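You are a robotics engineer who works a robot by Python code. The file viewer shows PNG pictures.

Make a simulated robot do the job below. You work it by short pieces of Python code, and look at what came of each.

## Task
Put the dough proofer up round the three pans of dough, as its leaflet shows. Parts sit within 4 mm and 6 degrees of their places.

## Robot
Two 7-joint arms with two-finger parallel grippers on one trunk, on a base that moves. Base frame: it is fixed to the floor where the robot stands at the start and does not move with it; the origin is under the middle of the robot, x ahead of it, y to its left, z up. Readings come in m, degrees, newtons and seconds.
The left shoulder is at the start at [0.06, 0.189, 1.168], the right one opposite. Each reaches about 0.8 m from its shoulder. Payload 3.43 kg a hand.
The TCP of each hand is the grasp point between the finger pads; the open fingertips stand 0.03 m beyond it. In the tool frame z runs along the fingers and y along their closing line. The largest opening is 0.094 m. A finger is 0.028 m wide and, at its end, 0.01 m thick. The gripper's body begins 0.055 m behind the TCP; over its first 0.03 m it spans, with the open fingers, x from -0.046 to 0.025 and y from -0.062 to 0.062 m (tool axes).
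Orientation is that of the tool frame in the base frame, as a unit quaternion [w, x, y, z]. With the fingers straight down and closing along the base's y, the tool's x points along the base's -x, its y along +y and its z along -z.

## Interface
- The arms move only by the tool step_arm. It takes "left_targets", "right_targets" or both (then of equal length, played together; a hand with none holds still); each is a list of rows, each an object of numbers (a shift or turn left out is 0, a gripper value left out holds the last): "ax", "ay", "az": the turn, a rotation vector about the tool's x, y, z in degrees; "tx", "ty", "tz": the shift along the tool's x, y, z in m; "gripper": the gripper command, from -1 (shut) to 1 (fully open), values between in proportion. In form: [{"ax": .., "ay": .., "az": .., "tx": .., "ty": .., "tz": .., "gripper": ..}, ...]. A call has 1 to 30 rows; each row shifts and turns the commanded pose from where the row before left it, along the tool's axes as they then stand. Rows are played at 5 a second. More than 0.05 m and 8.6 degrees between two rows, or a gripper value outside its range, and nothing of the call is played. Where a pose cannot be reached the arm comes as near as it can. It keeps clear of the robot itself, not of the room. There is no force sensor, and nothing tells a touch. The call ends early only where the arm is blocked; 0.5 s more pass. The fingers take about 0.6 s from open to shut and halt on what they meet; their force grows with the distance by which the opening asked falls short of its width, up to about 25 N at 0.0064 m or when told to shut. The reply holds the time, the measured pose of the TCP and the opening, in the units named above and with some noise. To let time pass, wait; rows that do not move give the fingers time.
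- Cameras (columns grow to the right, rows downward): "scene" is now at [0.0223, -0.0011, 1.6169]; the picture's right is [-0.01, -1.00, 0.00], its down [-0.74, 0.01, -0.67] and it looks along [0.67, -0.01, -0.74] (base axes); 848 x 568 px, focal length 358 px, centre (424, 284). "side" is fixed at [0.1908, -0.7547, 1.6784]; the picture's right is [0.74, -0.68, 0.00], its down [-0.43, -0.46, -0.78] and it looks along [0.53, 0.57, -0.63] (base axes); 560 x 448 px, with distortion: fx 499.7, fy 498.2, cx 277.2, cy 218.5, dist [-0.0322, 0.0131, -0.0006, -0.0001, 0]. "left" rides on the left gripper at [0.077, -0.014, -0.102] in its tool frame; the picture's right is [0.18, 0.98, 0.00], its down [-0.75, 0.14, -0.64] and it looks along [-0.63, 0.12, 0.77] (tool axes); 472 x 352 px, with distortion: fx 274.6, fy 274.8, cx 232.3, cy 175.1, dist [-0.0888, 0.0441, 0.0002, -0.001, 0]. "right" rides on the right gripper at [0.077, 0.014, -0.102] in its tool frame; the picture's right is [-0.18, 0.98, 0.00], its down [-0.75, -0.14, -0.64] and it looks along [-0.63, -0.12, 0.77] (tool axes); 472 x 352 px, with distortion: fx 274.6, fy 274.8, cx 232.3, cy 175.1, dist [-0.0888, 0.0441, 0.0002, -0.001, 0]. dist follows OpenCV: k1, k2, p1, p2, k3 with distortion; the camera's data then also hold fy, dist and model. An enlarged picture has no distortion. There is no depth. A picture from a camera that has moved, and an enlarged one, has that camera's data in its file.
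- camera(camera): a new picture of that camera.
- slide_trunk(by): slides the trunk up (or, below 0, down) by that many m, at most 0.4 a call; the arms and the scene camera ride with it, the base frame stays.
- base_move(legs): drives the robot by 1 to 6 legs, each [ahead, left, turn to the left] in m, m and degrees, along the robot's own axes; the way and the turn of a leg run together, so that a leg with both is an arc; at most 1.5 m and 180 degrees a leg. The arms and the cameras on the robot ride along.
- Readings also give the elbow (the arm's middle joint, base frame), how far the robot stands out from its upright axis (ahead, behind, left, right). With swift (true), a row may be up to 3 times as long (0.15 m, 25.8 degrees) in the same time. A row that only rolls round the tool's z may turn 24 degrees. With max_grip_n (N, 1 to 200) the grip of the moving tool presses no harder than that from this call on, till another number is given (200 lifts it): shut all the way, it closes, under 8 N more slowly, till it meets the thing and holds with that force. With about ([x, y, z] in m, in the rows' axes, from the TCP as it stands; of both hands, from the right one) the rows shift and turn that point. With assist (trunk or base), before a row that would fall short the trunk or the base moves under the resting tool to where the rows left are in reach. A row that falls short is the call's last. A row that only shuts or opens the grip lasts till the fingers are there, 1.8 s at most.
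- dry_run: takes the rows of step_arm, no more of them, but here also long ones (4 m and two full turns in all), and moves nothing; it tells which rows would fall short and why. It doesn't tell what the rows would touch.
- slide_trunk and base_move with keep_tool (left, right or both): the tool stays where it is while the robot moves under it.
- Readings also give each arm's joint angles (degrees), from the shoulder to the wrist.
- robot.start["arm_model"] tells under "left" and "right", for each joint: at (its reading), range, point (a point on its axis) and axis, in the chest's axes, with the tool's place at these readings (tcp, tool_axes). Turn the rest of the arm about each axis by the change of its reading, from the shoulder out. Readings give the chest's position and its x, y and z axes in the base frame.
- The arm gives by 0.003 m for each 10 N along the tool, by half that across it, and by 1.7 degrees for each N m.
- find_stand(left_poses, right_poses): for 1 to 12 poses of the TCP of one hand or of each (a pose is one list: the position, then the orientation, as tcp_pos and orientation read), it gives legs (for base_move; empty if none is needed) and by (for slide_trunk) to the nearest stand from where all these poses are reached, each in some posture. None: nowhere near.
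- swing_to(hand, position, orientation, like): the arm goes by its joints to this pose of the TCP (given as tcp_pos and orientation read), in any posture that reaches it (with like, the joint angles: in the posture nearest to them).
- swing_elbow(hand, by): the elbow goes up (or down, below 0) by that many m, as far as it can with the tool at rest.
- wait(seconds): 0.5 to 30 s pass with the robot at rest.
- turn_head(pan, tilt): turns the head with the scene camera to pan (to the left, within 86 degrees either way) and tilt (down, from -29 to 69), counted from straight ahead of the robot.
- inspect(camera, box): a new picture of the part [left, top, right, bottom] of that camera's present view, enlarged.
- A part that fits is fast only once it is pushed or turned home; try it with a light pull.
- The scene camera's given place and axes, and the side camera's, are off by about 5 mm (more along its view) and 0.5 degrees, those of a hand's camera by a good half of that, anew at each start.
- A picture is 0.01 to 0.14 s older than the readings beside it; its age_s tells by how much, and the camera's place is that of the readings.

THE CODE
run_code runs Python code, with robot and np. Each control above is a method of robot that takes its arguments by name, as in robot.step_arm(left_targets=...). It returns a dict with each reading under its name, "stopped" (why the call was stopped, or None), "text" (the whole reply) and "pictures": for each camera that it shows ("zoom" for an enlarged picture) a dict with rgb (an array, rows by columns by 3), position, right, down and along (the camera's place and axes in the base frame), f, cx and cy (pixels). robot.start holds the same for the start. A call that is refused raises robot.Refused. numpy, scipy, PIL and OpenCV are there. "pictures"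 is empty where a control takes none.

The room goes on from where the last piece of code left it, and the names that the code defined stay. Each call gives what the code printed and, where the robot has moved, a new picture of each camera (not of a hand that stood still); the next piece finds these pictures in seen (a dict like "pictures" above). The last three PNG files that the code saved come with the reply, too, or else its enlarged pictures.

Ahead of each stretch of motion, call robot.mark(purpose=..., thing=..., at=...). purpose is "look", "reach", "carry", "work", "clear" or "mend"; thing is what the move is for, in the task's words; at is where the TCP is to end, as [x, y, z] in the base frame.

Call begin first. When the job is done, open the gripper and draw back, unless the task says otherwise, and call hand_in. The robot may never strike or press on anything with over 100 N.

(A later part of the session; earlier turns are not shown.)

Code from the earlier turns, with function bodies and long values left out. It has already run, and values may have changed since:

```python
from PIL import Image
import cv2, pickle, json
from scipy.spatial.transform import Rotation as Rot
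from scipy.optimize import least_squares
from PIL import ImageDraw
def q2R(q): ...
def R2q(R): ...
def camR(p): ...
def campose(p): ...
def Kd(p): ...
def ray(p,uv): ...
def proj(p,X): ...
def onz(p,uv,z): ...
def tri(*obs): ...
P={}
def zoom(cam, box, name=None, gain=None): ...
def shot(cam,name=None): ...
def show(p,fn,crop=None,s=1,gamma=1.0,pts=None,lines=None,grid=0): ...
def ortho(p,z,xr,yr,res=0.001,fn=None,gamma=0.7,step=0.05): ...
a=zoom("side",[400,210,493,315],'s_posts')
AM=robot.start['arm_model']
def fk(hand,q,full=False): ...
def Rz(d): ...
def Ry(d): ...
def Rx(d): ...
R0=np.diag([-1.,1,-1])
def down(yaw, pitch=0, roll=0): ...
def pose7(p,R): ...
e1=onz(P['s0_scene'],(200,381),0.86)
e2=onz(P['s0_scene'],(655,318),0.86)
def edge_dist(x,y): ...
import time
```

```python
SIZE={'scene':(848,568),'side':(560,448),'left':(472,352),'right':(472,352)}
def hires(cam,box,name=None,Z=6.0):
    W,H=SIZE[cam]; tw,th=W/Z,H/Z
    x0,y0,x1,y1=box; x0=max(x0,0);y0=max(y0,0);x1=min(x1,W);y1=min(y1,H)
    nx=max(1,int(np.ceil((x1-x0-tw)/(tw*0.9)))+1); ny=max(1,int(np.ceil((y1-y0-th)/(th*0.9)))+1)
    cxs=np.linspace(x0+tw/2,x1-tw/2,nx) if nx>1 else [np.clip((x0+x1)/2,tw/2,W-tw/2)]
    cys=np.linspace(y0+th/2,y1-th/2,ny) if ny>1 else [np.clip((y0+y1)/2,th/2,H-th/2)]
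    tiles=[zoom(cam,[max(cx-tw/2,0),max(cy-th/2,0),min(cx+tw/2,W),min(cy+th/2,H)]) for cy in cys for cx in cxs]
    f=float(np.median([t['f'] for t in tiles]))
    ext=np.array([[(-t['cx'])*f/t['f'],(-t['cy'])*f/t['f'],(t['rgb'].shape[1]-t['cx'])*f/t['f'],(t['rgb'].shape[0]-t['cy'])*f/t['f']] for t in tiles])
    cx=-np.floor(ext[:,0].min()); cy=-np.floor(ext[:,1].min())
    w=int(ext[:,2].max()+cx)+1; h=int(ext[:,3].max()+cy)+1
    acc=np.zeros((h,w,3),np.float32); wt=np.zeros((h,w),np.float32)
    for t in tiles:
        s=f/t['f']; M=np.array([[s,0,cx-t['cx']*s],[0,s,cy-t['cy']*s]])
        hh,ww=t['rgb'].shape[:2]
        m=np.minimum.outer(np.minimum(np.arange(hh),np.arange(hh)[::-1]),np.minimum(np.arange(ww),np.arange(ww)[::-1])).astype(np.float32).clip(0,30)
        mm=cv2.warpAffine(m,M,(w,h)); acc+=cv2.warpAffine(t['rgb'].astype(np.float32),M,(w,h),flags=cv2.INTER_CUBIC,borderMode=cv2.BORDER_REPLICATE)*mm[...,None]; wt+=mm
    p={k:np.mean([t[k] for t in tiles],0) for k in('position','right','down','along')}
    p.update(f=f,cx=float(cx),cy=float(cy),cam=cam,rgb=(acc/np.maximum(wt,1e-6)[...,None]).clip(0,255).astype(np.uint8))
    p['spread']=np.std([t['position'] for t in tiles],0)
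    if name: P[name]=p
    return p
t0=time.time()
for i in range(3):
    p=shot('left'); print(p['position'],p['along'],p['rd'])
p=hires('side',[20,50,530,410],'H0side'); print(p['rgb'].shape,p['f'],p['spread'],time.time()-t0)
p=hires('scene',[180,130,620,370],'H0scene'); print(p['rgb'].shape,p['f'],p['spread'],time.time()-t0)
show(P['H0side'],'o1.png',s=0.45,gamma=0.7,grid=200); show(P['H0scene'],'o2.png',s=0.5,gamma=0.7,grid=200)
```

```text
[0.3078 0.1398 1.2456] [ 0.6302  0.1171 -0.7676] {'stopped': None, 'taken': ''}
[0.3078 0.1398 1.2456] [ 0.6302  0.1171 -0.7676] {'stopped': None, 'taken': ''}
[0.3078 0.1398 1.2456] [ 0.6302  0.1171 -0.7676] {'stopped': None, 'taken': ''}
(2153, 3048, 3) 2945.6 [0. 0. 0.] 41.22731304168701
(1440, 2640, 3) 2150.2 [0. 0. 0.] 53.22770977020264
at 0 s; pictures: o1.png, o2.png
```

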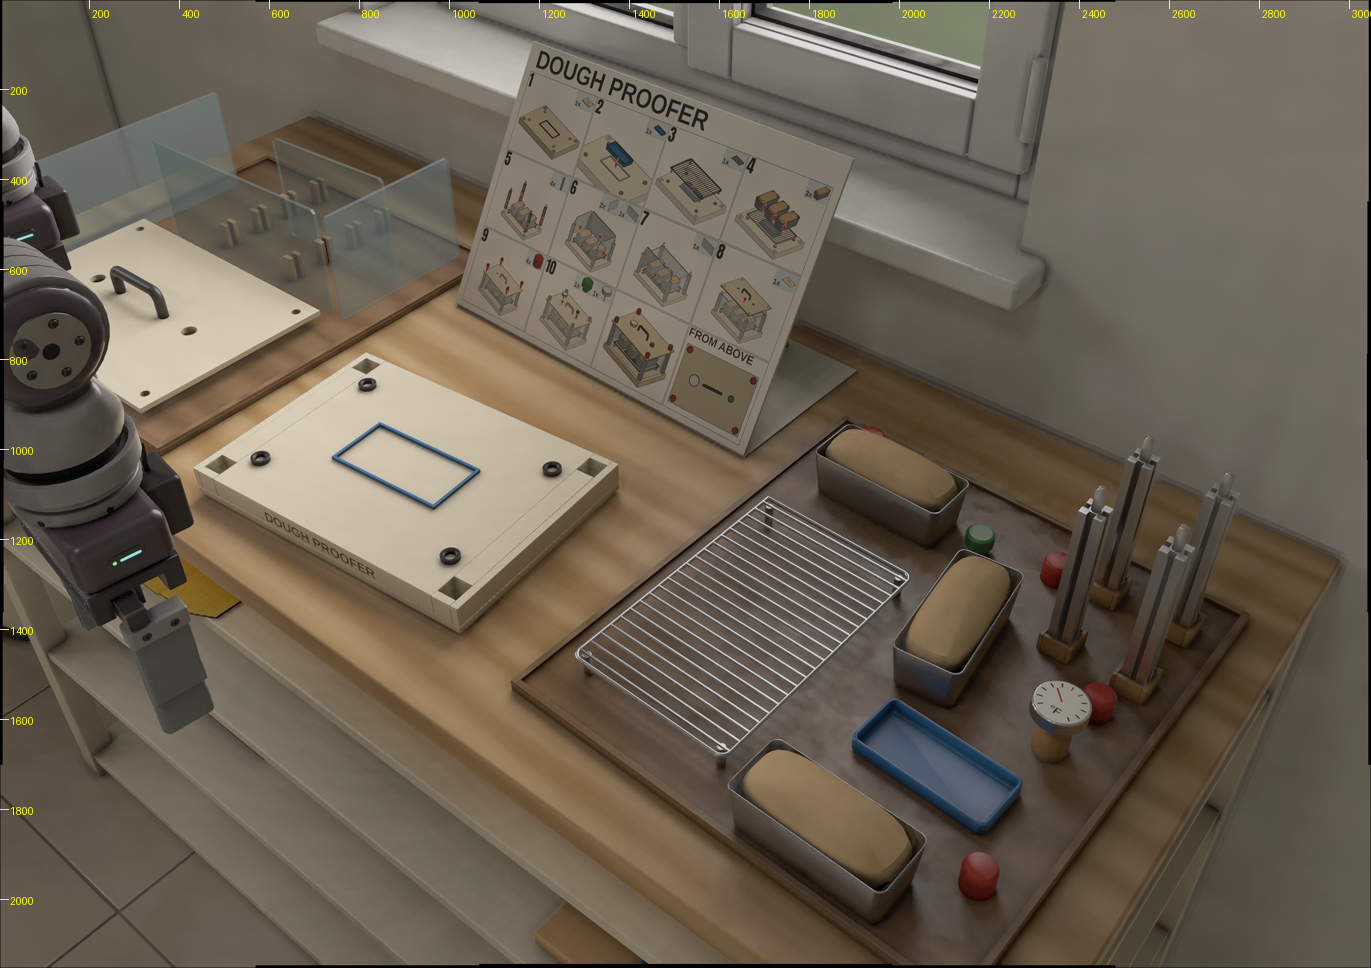

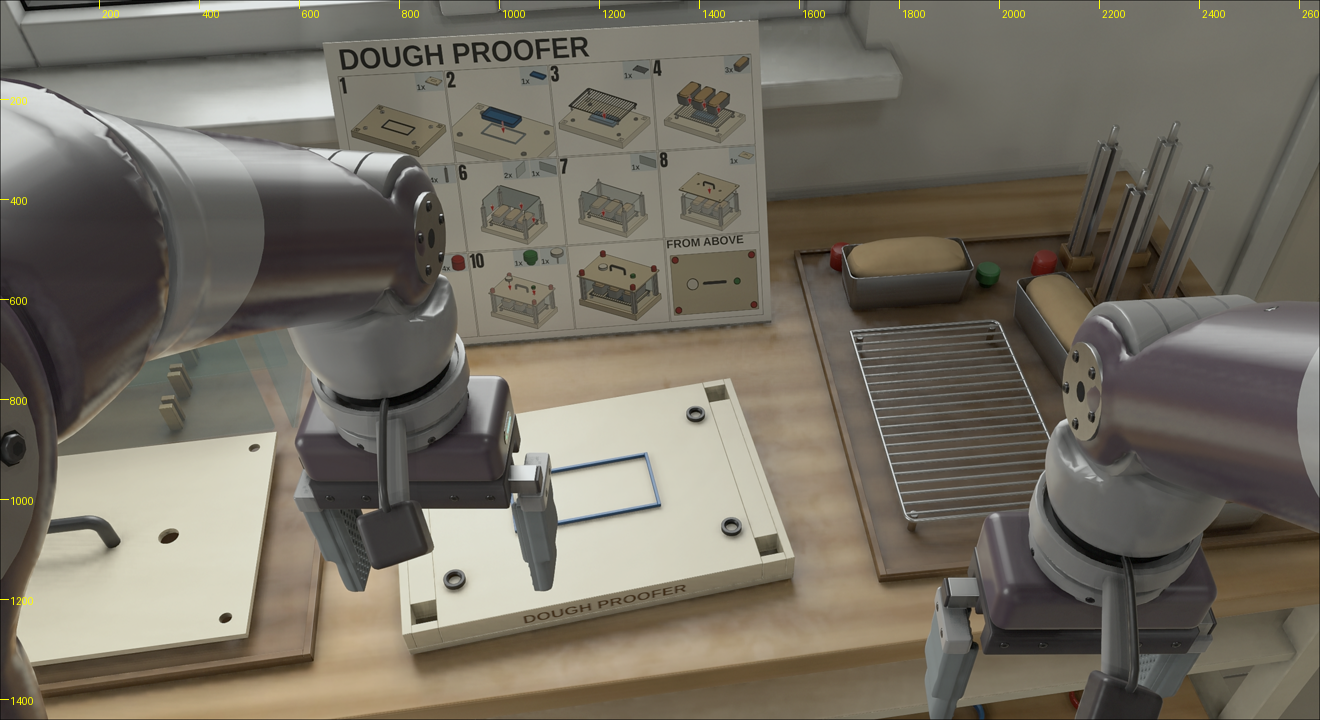

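```python
p=hires('left',[20,70,472,260],'H0left'); print(p['rgb'].shape,p['f'])
p=hires('right',[40,70,472,260],'H0right'); print(p['rgb'].shape,p['f'])
show(P['H0left'],'o1.png',s=0.5,gamma=0.8,grid=200); show(P['H0right'],'o2.png',s=0.5,gamma=0.8,grid=200)
```

```text
(1150, 2708, 3) 1571.7
(1145, 2576, 3) 1565.45
at 0 s; pictures: o1.png, o2.png
```

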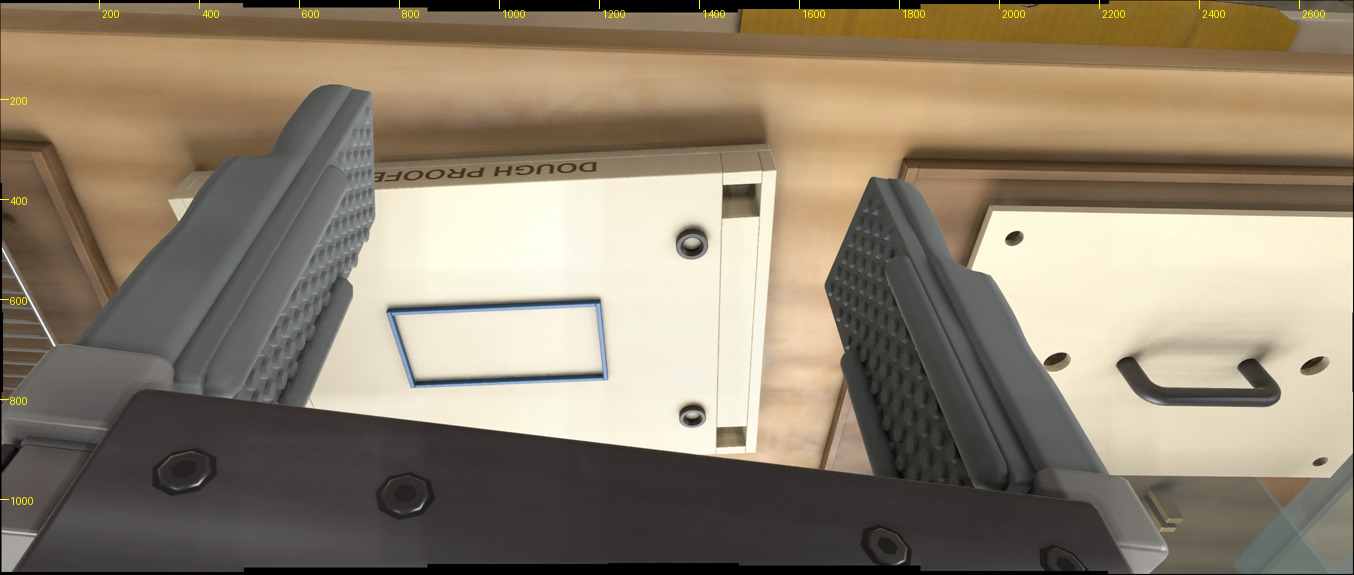

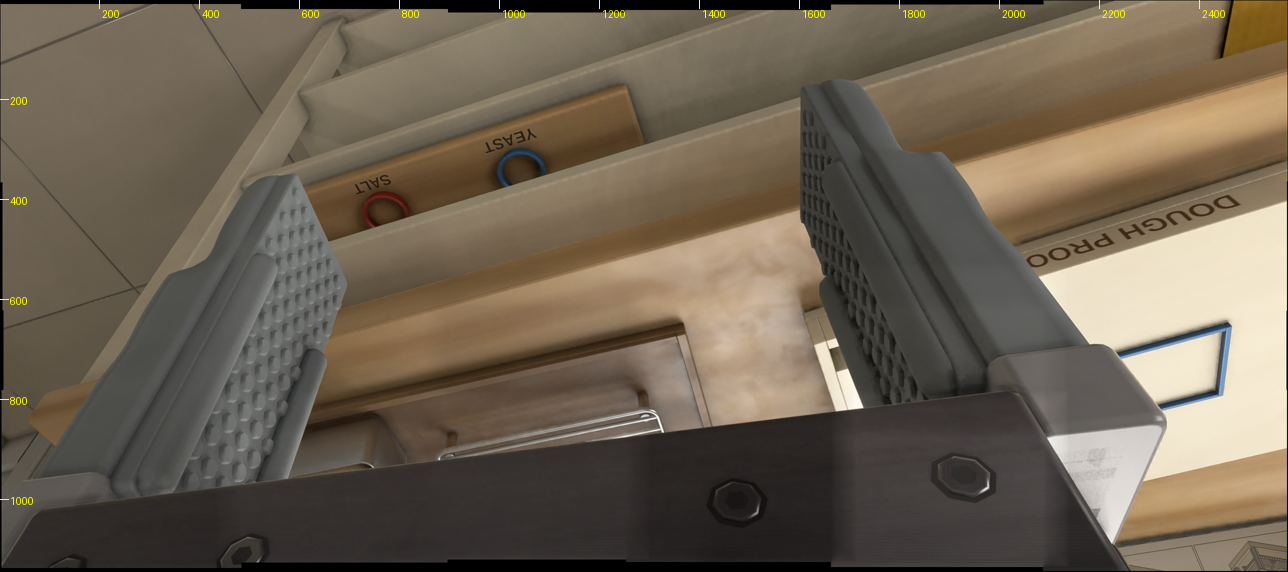

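```python
def orthoL(p,O,yaw,ar,br,res=0.0004,fn=None,gamma=1.0,step=0.02,R=None):
    # view of the plane through O, local a (up in picture), b (left in picture)
    R=Rz(yaw) if R is None else R
    xs=ar[1]-res*np.arange(int(round((ar[1]-ar[0])/res))); ys=br[1]-res*np.arange(int(round((br[1]-br[0])/res)))
    X,Y=np.meshgrid(xs,ys,indexing='ij')
    W=np.array(O)+np.stack([X.ravel(),Y.ravel(),np.zeros(X.size)],1)@R.T
    uv=proj(p,W).reshape(X.shape+(2,)).astype(np.float32)
    im=cv2.remap(p['rgb'],uv[...,0],uv[...,1],cv2.INTER_CUBIC)
    im=((im/255.)**gamma*255).astype(np.uint8)
    I=Image.fromarray(im); D=ImageDraw.Draw(I)
    if step:
        for x in np.arange(np.ceil(ar[0]/step)*step,ar[1],step):
            r=(ar[1]-x)/res; D.line([(0,r),(8,r)],fill=(255,0,0)); D.text((10,r-5),'%.0f'%(x*1000),fill=(255,0,0))
            for y in np.arange(np.ceil(br[0]/step)*step,br[1],step):
                c=(br[1]-y)/res; D.point([(c,r),(c+1,r),(c-1,r),(c,r+1),(c,r-1)],fill=(255,0,0))
        for y in np.arange(np.ceil(br[0]/step)*step,br[1],step):
            c=(br[1]-y)/res; D.line([(c,0),(c,8)],fill=(255,0,0)); D.text((c-8,10),'%.0f'%(y*1000),fill=(255,0,0))
    if fn: I.save(fn)
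    return I
_proj_cv=proj
def proj(p,X):
    if 'dist' in p: return _proj_cv(p,X)
    R,t=campose(p); Xc=(np.array(X,float).reshape(-1,3)-t)@R
    return np.stack([p['cx']+p['f']*Xc[:,0]/Xc[:,2],p['cy']+p['f']*Xc[:,1]/Xc[:,2]],1)
for i,k in enumerate(['H0side','H0scene','H0left']):
    orthoL(P[k],(0.6385,0.122,0.89),13.5,(-0.13,0.13),(-0.18,0.18),0.0003,'o%d.png'%(i+1))
```

```text
at 0 s; pictures: o1.png, o2.png, o3.png
```

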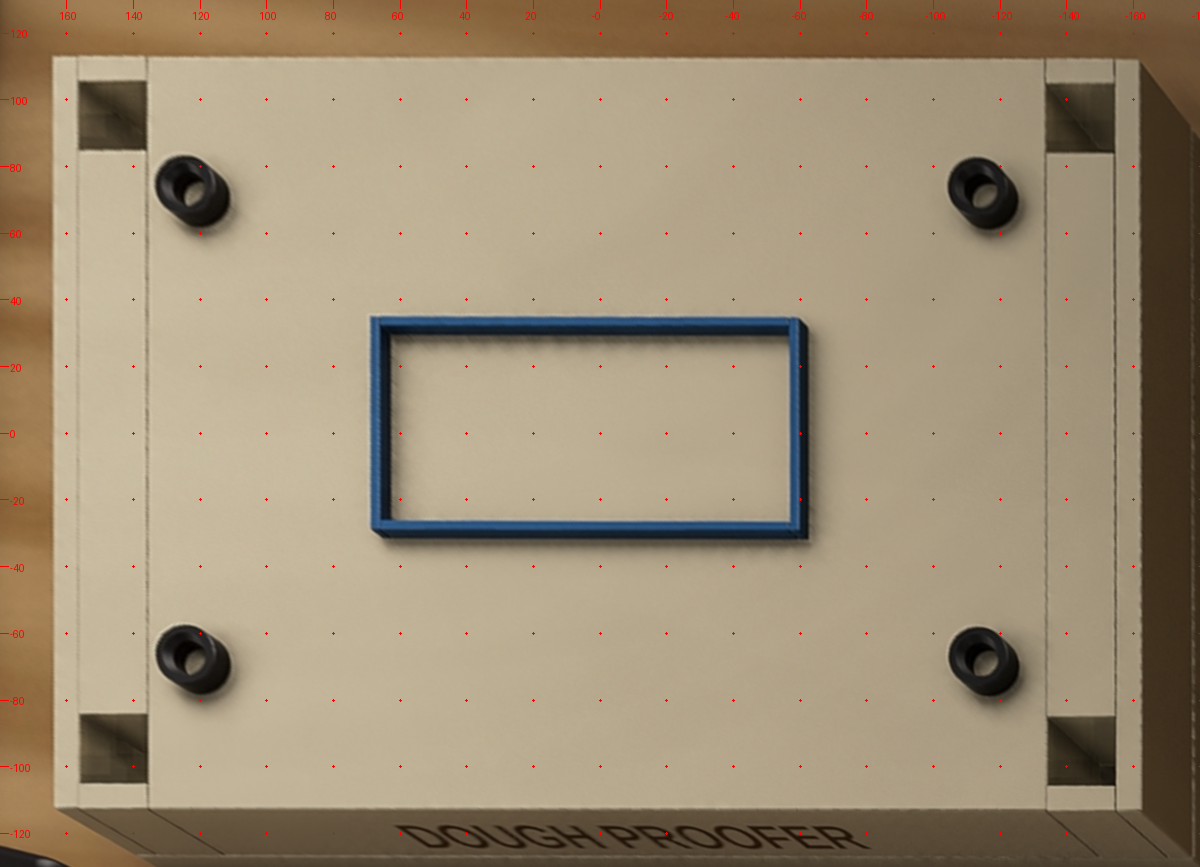

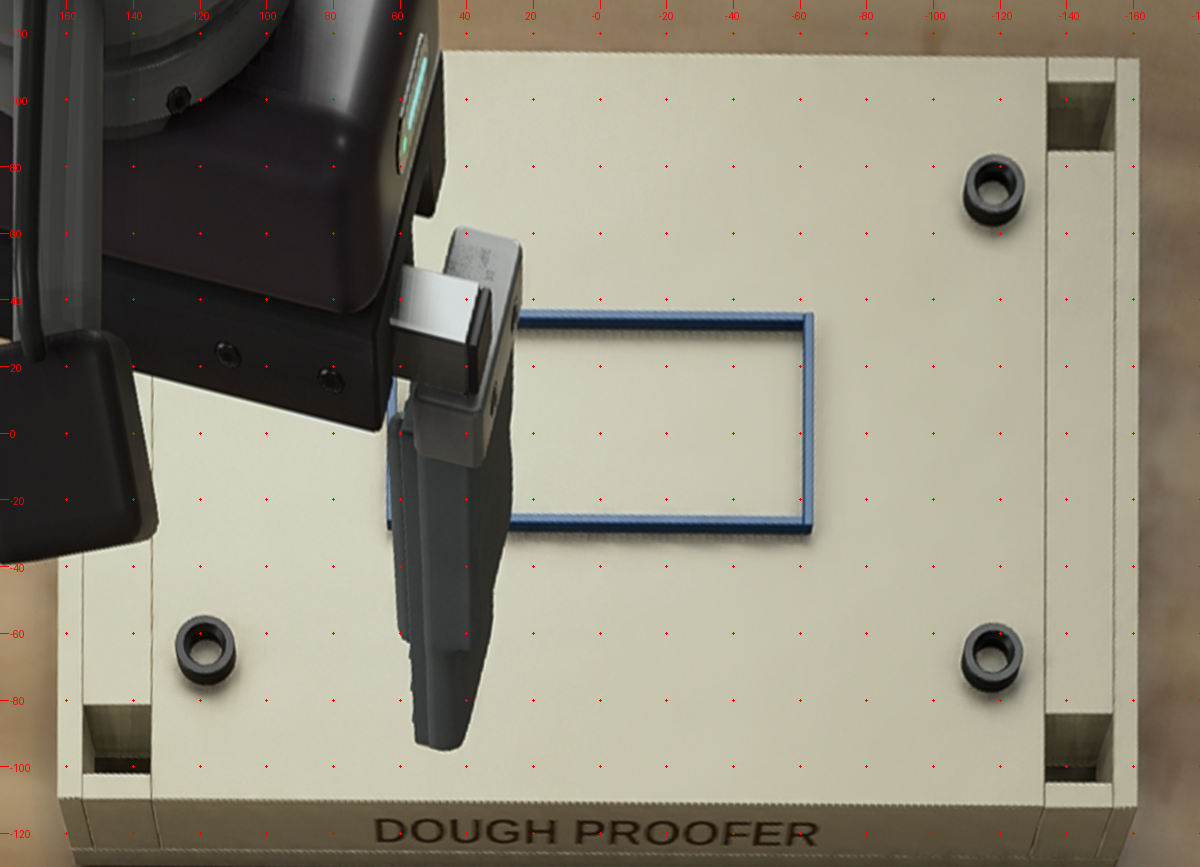

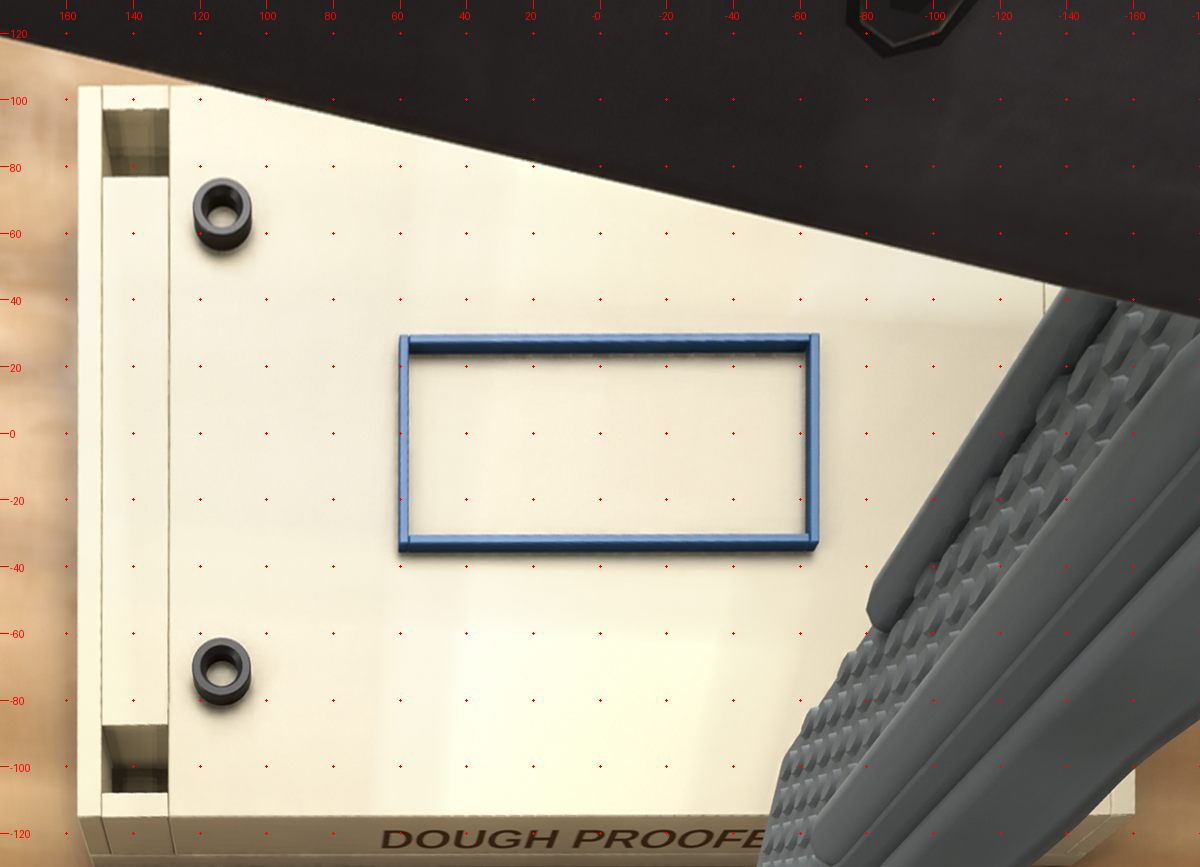

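```python
def shoulder(st,hand):
    s=0.189 if hand=='left' else -0.189
    return np.array([st[0],st[1],0])+Rz(st[2])@np.array([0.059,s,0])
res=set()
for st in [(0.225,-0.075,45),(0.225,0.0,45),(0.225,0.075,45),(0.3,-0.45,45),(0.3,-0.375,45),(0.3,-0.3,45),(0.225,-0.075,60),(0.3,-0.45,60),(0.3,-0.45,-30),(0.225,0,-30)]:
    ps={}
    for h in('left','right'):
        S=shoulder(st,h); ps[h]=[pose7(S+Rz(st[2]+a)@np.array([0.52,0,0.95]),down(st[2]+a)) for a in(-50,0,50)]
    r=robot.find_stand(right_poses=ps['right'],left_poses=ps['left'])
    print(st,round(edge_dist(*st[:2]),3),r['legs'],r['by'])
print(edge_dist(0.25,-0.19))
```

```text
(0.225, -0.075, 45) 0.268 None None
(0.225, 0.0, 45) 0.257 None None
(0.225, 0.075, 45) 0.246 None None
(0.3, -0.45, 45) 0.248 None None
(0.3, -0.375, 45) 0.238 None None
(0.3, -0.3, 45) 0.227 None None
(0.225, -0.075, 60) 0.268 None None
(0.3, -0.45, 60) 0.248 None None
(0.3, -0.45, -30) 0.248 None None
(0.225, 0, -30) 0.257 None None
0.2601574738860361
at 0 s; pictures: scene, side
```

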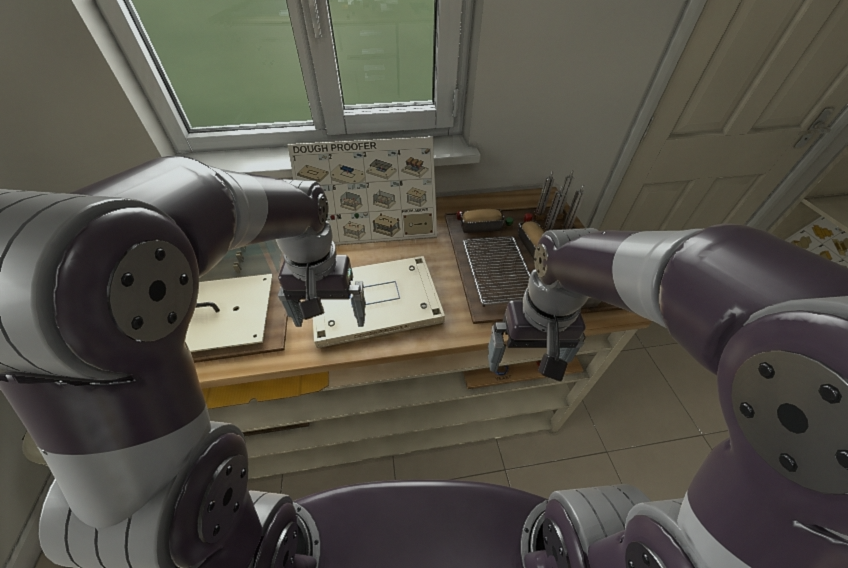

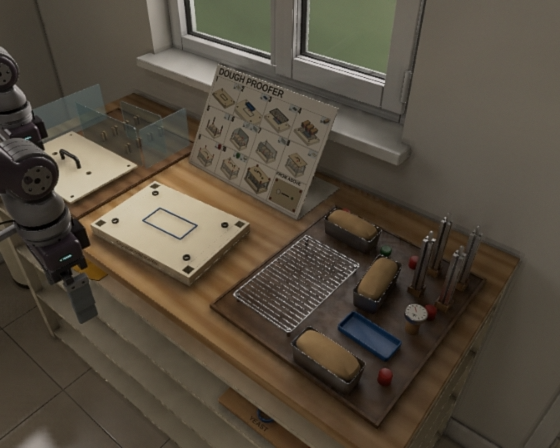

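```python
for st in [(0.075,-0.075,45),(0.15,-0.075,45),(0.225,-0.15,45),(0.225,-0.075,45),(0.225,0.0,45),(0.225,0.075,45),(0.3,-0.45,45),(0.3,-0.375,45),(0.3,-0.3,45),(0.225,-0.075,60),(0.3,-0.45,60),(0.3,-0.45,-30),(0.225,0,-30)]:
    ps={}
    for h,sg in(('left',1),('right',-1)):
        S=shoulder(st,h); ps[h]=[pose7(S+Rz(st[2]+a*sg)@np.array([0.52,0,0.90]),down(st[2]+a*sg)) for a in(0,60)]
    r=robot.find_stand(right_poses=ps['right'],left_poses=ps['left'])
    print(st,round(edge_dist(*st[:2]),3),r['legs'],r['by'])
```

```text
(0.075, -0.075, 45) 0.417 [[0.15, 0.0, 0.0], [0.0, 0.0, 30.0]] 0.0
(0.15, -0.075, 45) 0.342 [[0.225, 0.0, 0.0], [0.0, 0.0, 15.0]] -0.1
(0.225, -0.15, 45) 0.279 None None
(0.225, -0.075, 45) 0.268 None None
(0.225, 0.0, 45) 0.257 None None
(0.225, 0.075, 45) 0.246 None None
(0.3, -0.45, 45) 0.248 None None
(0.3, -0.375, 45) 0.238 None None
(0.3, -0.3, 45) 0.227 None None
(0.225, -0.075, 60) 0.268 [[0.225, 0.0, 0.0], [0.0, 0.0, 90.0]] 0.0
(0.3, -0.45, 60) 0.248 None None
(0.3, -0.45, -30) 0.248 None None
(0.225, 0, -30) 0.257 None None
at 0 s; pictures: scene, side
```

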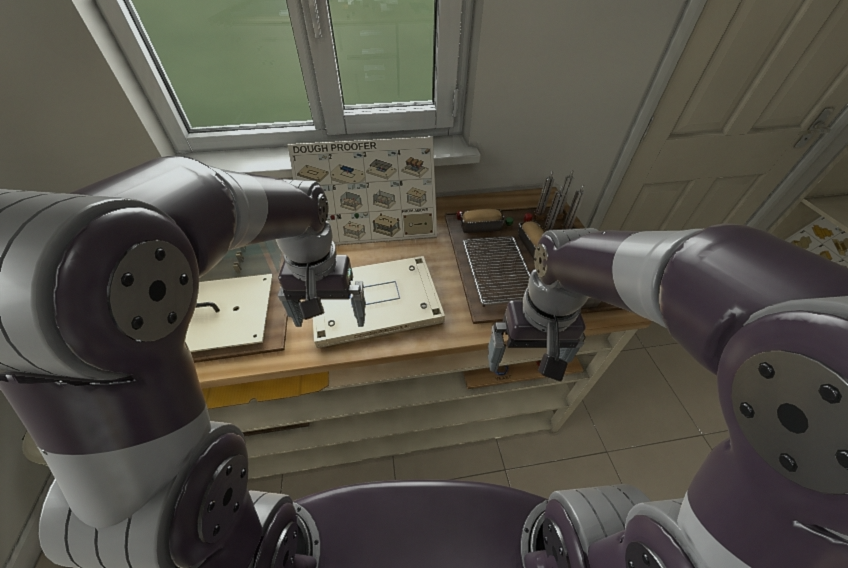

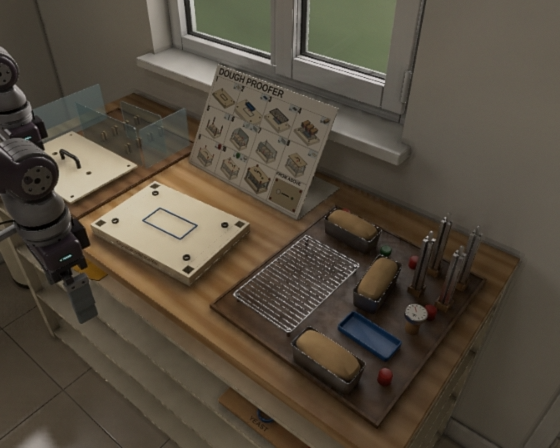

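```python
acc={}
t0=time.time()
for y in np.arange(-0.45,0.31,0.075):
    for d in [0.36,0.38,0.40,0.42]:
        x=0.485+(-0.075-y)*0.1465+d/0.9895
        for h in('right','left'):
            r=robot.find_stand(**{h+'_poses':[pose7((x,y,0.88),down(8))]})
            L=r['legs']
            if L:
                hd=L[1][2] if len(L)>1 else L[0][2]
                acc.setdefault(hd,set()).add((round(edge_dist(L[0][0],L[0][1]),3),L[0][0],L[0][1]))
for k in sorted(acc): print(k,sorted(acc[k])[:6])
print(time.time()-t0)
```

```text
-90.0 [(np.float64(0.246), 0.225, 0.075), (np.float64(0.257), 0.225, 0.0)]
-60.0 [(np.float64(0.29), 0.225, -0.225), (np.float64(0.299), 0.15, 0.225), (np.float64(0.301), 0.225, -0.3), (np.float64(0.31), 0.15, 0.15), (np.float64(0.312), 0.225, -0.375), (np.float64(0.321), 0.15, 0.075)]
-15.0 [(np.float64(0.08), 0.525, -0.825), (np.float64(0.154), 0.45, -0.825), (np.float64(0.229), 0.375, -0.825)]
0.0 [(np.float64(0.017), 0.6, -0.9), (np.float64(0.057), 0.675, -0.9), (np.float64(0.091), 0.525, -0.9)]
60.0 [(np.float64(0.31), 0.15, 0.15), (np.float64(0.312), 0.225, -0.375), (np.float64(0.321), 0.15, 0.075), (np.float64(0.332), 0.15, 0.0)]
90.0 [(np.float64(0.246), 0.225, 0.075), (np.float64(0.248), 0.3, -0.45), (np.float64(0.257), 0.225, 0.0), (np.float64(0.268), 0.225, -0.075), (np.float64(0.279), 0.225, -0.15), (np.float64(0.29), 0.225, -0.225)]
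28.4849054813385
at 0 s; pictures: scene, side
```

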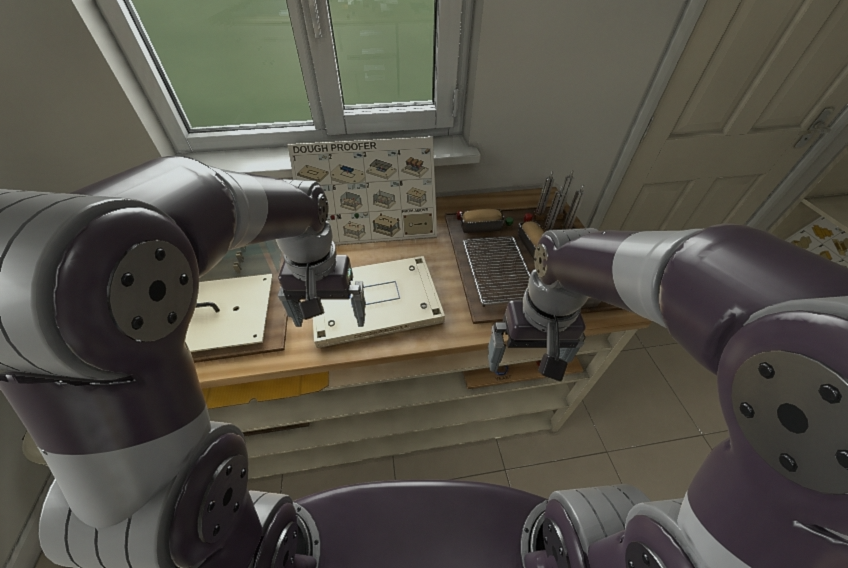

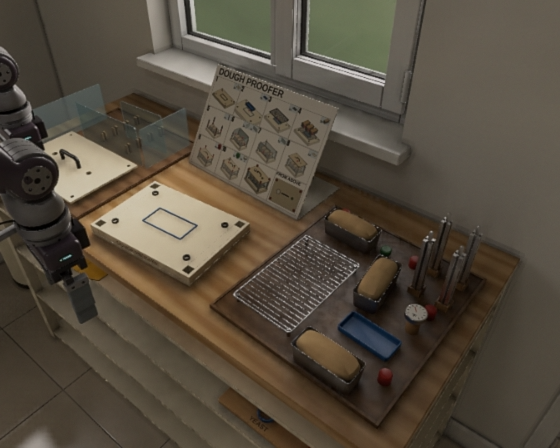

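```python
LOG=[]
for i in range(4):
    r=robot.wait(seconds=0.5); 
    pl=shot('left'); pr=shot('right')
    print(r['time'],r['left_tcp_pos'],r['left_orientation'],r['right_tcp_pos'],r['robot x, y, heading'],r['chest position'],pl['position'],pr['position'],pr['along'])
    LOG.append((r,pl,pr))
print(r['text'])
show(P['H0side'],'o1.png',crop=(1850,1500,2350,1900),s=2.4,gamma=0.7,grid=50)
orthoL(P['H0side'],(0.745,-0.215,0.886),7,(-0.15,0.15),(-0.11,0.11),0.0003,'o2.png',gamma=0.7)
orthoL(P['H0scene'],(0.745,-0.215,0.886),7,(-0.15,0.15),(-0.11,0.11),0.0003,'o3.png',gamma=0.7)
```

```text
0.5 [0.3835, 0.1529, 1.144] [-0.001, 0.001, 1.0, 0.0] [0.3069, -0.1676, 1.1305] [0.0016, -0.0003, -0.2] [0.0006, -0.0004, 1.1682] [0.3077 0.1397 1.246 ] [ 0.2295 -0.1532  1.2322] [ 0.6301 -0.1193 -0.7673]
1.0 [0.3835, 0.1529, 1.144] [-0.001, 0.001, 1.0, 0.0] [0.3069, -0.1676, 1.1305] [0.0016, -0.0003, -0.2] [0.0006, -0.0004, 1.1682] [0.3077 0.1397 1.246 ] [ 0.2295 -0.1531  1.2322] [ 0.6302 -0.1193 -0.7672]
1.5 [0.3835, 0.1529, 1.144] [-0.001, 0.001, 1.0, 0.0] [0.3069, -0.1676, 1.1305] [0.0016, -0.0003, -0.2] [0.0006, -0.0004, 1.1682] [0.3077 0.1397 1.246 ] [ 0.2295 -0.1531  1.2322] [ 0.6301 -0.1193 -0.7673]
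2.0 [0.3835, 0.1529, 1.144] [-0.001, 0.001, 1.0, 0.0] [0.3069, -0.1676, 1.1305] [0.0016, -0.0003, -0.2] [0.0006, -0.0004, 1.1682] [0.3077 0.1397 1.246 ] [ 0.2295 -0.1531  1.2322] [ 0.6301 -0.1193 -0.7673]
time: 2.0
left_tcp_pos: [0.3835, 0.1529, 1.144]
left_orientation: [-0.001, 0.001, 1.0, 0.0]
left_width: 0.0942
left_joint angles: [-6.3, 7.9, 2.3, 114.8, 0.0, 55.1, 6.3]
left_elbow: [0.1423, 0.179, 1.4736]
right_tcp_pos: [0.3069, -0.1676, 1.1305]
right_orientation: [-0.001, 0.0, 1.0, 0.0]
right_width: 0.0942
right_joint angles: [-4.8, -12.6, 17.6, 123.6, 0.0, 51.4, 4.8]
right_elbow: [0.0732, -0.1856, 1.4792]
trunk travel left (down, up): [-0.74, 0.25]
robot x, y, heading: [0.0016, -0.0003, -0.2]
stands out: [0.43, 0.23, 0.261, 0.26]
chest position: [0.0006, -0.0004, 1.1682]
chest axes: [[1.0, 0.0, -0.0007], [0.0, 1.0, 0.0], [0.0007, 0.0, 1.0]]
head pan, tilt: [-0.7, 48.0]
at 2 s; pictures: scene, side, o1.png, o2.png, o3.png
```

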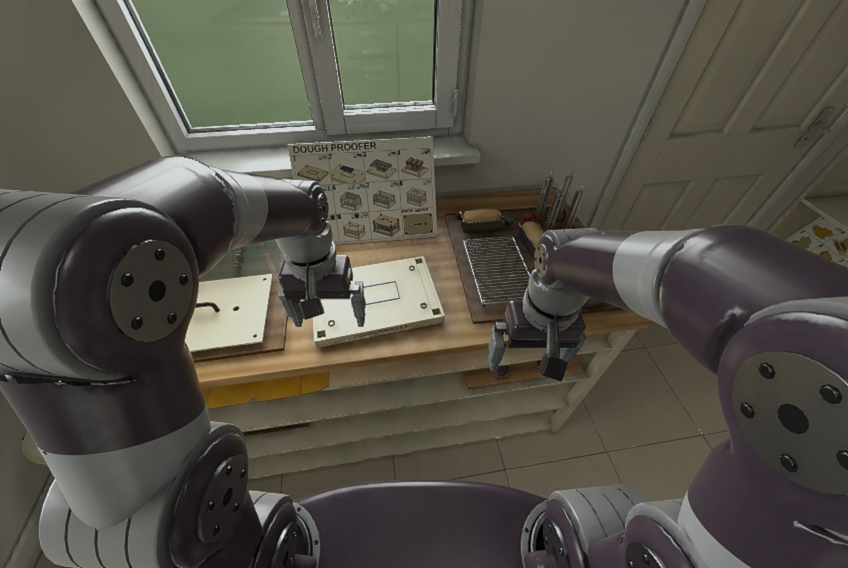

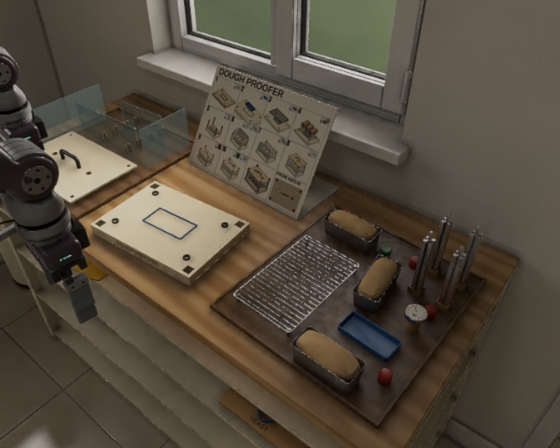

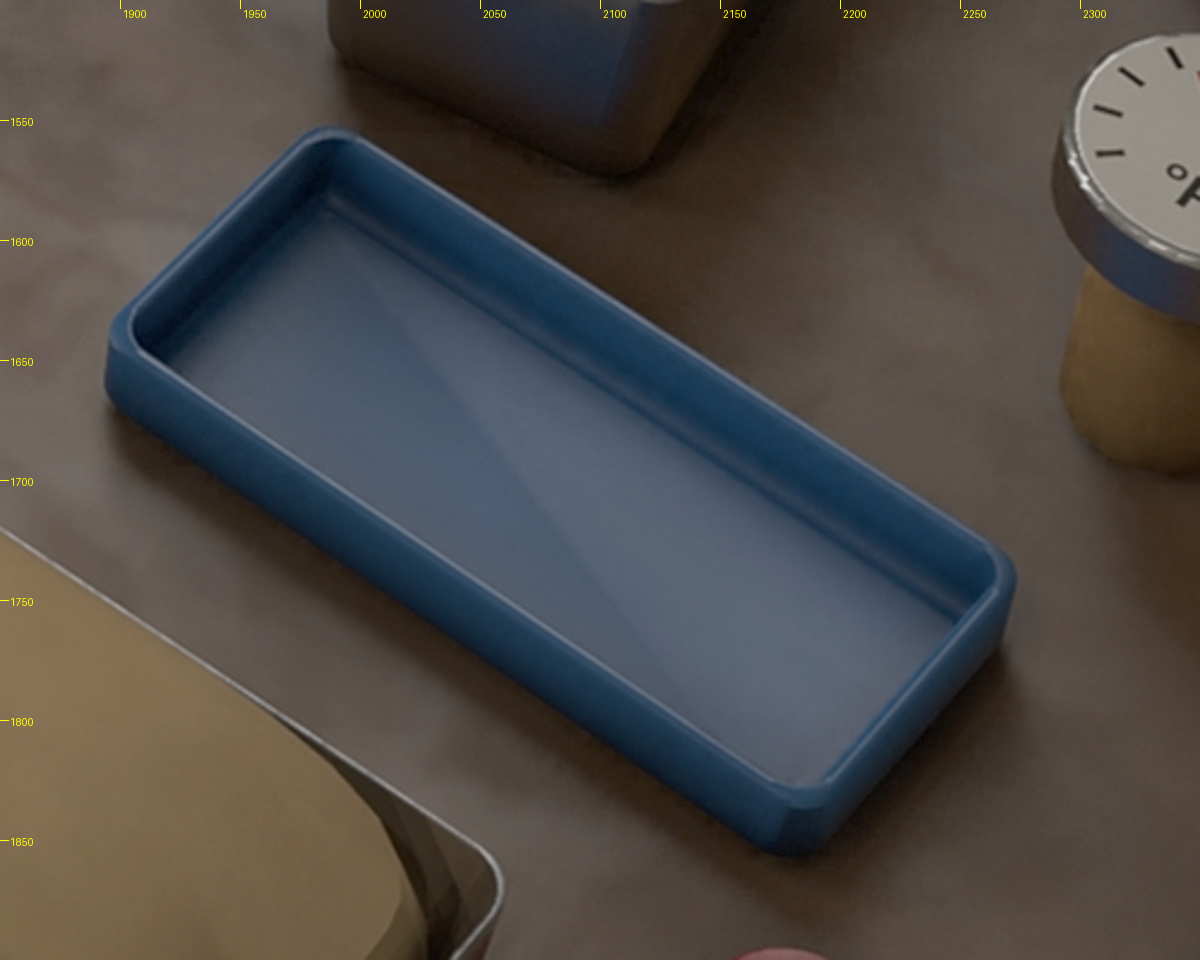

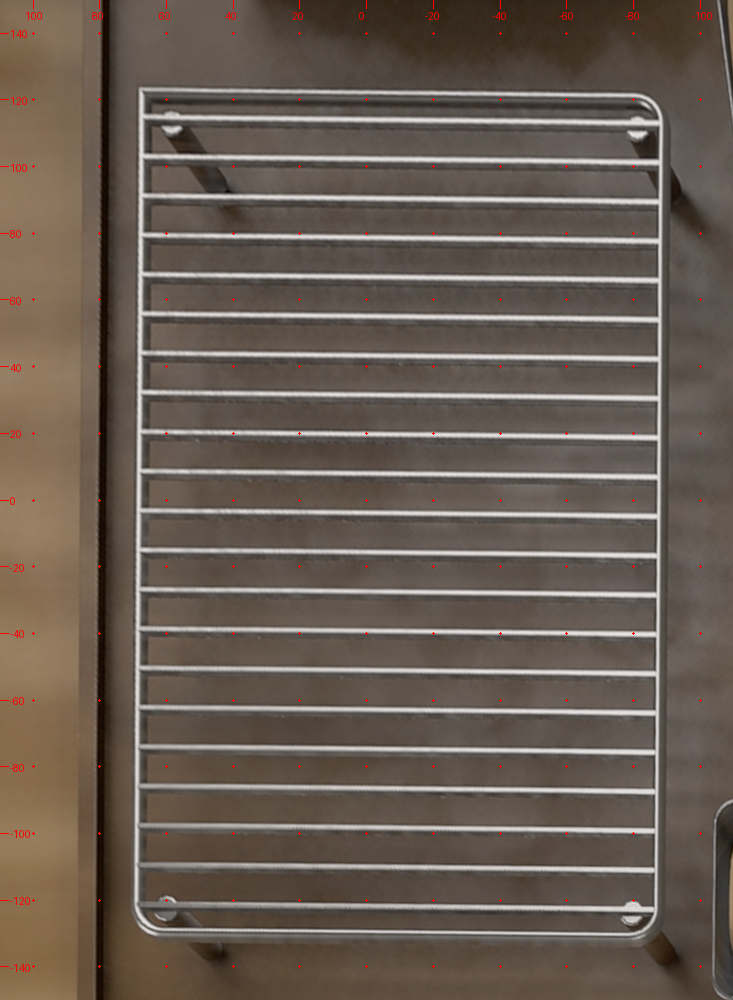

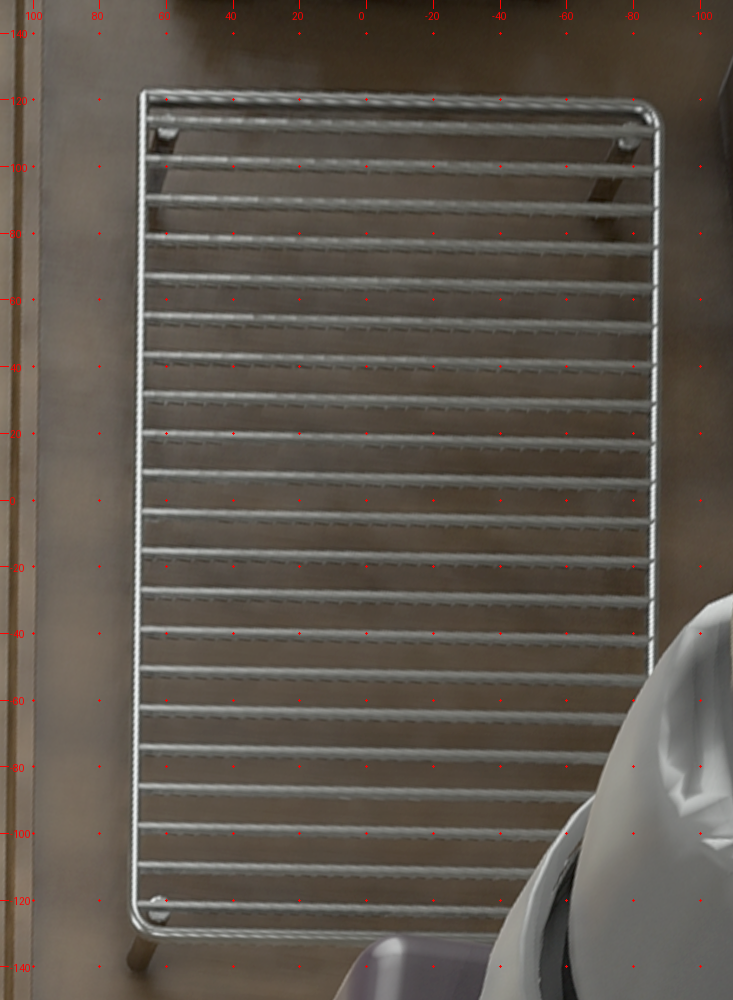

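```python
c=np.array([onz(P['H0side'],u,0.878) for u in [(1988,1546),(1889,1640),(2181,1842),(2279,1735)]]); print(c,c.mean(0),np.linalg.norm(c-np.roll(c,1,0),axis=1), np.degrees(np.arctan2(*(c[1]-c[2]+c[0]-c[3])[[1,0]])))
U=np.array([np.cos(np.radians(8.33)),np.sin(np.radians(8.33)),0]); V=np.array([-U[1],U[0],0]); EDGE=float(U@e1)
def stand(dist,v,hd): 
    p=U*(EDGE-dist)+V*v; return (p[0],p[1],hd)
def ik(hand,p,R,st,cz,q0=None):
    Rb=Rz(st[2]); pc=Rb.T@(np.array(p)-np.array([st[0],st[1],cz])); Rc=Rb.T@R
    rg=np.array(AM[hand]['range'],float)
    best=None
    sg=1 if hand=='left' else -1
    w=pc-0.205*Rc[:,2]; az=np.degrees(np.arctan2(w[1]-sg*0.189,w[0]-0.059))
    yaw=np.degrees(np.arctan2(-Rc[1,0],-Rc[0,0]))
    j7=((yaw-az+180)%360-180)
    starts=[q0] if q0 is not None else [[sg*az,40,10,70,0,45,s*j7] for s in(1,-1)]
    for s in starts:
        s=np.clip(s,rg[:,0]+1,rg[:,1]-1)
        def f(q):
            t,Rq=fk(hand,q); return np.r_[(t-pc)*1000,Rot.from_matrix(Rq.T@Rc).as_rotvec()*200,0.001*(q-s)]
        o=least_squares(f,s,bounds=(rg[:,0],rg[:,1]),max_nfev=60)
        e=np.linalg.norm(o.fun[:6])
        if best is None or e<best[0]: best=(e,o.x)
    return best
S1=stand(0.33,-0.33,63); print(S1)
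rc=np.array([0.7417,-0.2255,0.884]); ax=Rz(6.8)[:,0]
def rackposes(c,yaw,tl=18,tr=10,wl=0.094,wr=0.088,dl=0.011,dr=0.009):
    # yaw: direction from left hand's end to right hand's end; returns TCP poses
    a=Rz(yaw)[:,0]; out={}
    for h,sg,t,w,d in(('left',-1,tl,wl,dl),('right',1,tr,wr,dr)):
        R=down(yaw+90,0,sg*t)
        cp=c+sg*a*0.1265
        yo=R[:,1]*np.sign(R[:,1]@(sg*a))
        out[h]=(cp-yo*w/2-R[:,2]*(0.03-d),R)
    return out
rp=rackposes(rc,6.8)
for h in rp: print(h,rp[h][0],rp[h][1][:,2])
for cz in(1.2,1.24,1.28):
    print(cz)
    for n,h,p,R in [('tray','right',(0.742,-0.43,0.897),down(93)),('trayup','right',(0.742,-0.43,0.98),down(93)),('basec','right',(0.639,0.122,0.92),down(103.5)),('basecup','right',(0.639,0.122,0.98),down(103.5))]+[('rack'+h,h,rp[h][0]+[0,0,dz],rp[h][1]) for h in rp for dz in(0,0.07)]:
        e,q=ik(h,p,R,S1,cz); print('  ',n,round(e,1),q.round(0))
```

```text
[[ 0.7701 -0.36    0.878 ]
 [ 0.7136 -0.3642  0.878 ]
 [ 0.7219 -0.4817  0.878 ]
 [ 0.779  -0.4779  0.878 ]] [ 0.7461 -0.4209  0.878 ] [0.1183 0.0566 0.1178 0.0572] 94.18395813688826
(np.float64(0.1961610356008976), np.float64(-0.30479689442383606), 63)
left [ 0.6546 -0.2359  0.9166] [ 0.3068  0.0366 -0.9511]
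right [ 0.8279 -0.2152  0.9123] [-0.1724 -0.0206 -0.9848]
1.2
   tray 0.0 [  78.   37.   32.   95.   -0.   16. -108.]
   trayup 0.0 [  78.   25.   27.  102.   -0.   26. -108.]
   basec 0.0 [  1.  62.  12.  60.  -0.  46. -42.]
   basecup 0.0 [  1.  55.  11.  63.  -0.  52. -42.]
   rackleft 0.0 [-71.  69.   9.  51.  -8.  34. 111.]
   rackleft 0.0 [-71.  60.   9.  55.  -7.  39. 110.]
   rackright 0.0 [ 48.  56.  16.  69.   2.  48. -83.]
   rackright 0.0 [ 48.  54.   1.  82.   2.  53. -83.]
1.24
   tray 0.0 [  78.   43.   34.   91.   -0.   12. -108.]
   trayup 0.0 [  78.   30.   30.   99.   -0.   21. -108.]
   basec 0.0 [  1.  68.  12.  57.  -0.  44. -42.]
   basecup 0.0 [  1.  59.  11.  61.  -0.  48. -42.]
   rackleft 0.0 [-71.  76.   8.  47.  -9.  32. 112.]
   rackleft 0.0 [-71.  65.   9.  53.  -8.  36. 111.]
   rackright 0.0 [ 48.  62.  16.  66.   2.  46. -83.]
   rackright 0.0 [ 48.  52.  16.  71.   2.  51. -83.]
1.28
   tray 0.0 [  78.   50.   34.   86.   -0.   10. -108.]
   trayup 0.0 [  78.   36.   32.   96.   -0.   16. -108.]
   basec 0.0 [  1.  75.  11.  52.  -0.  42. -42.]
   basecup 0.0 [  1.  65.  12.  58.  -0.  45. -42.]
   rackleft 0.0 [-71.  83.   6.  42.  -9.  31. 112.]
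   rackleft 0.0 [-71.  71.   9.  50.  -8.  33. 111.]
   rackright 0.0 [ 48.  69.  16.  62.   2.  44. -83.]
   rackright 0.0 [ 48.  57.  16.  69.   2.  48. -83.]
at 2 s; pictures: none, as the robot has not moved
```

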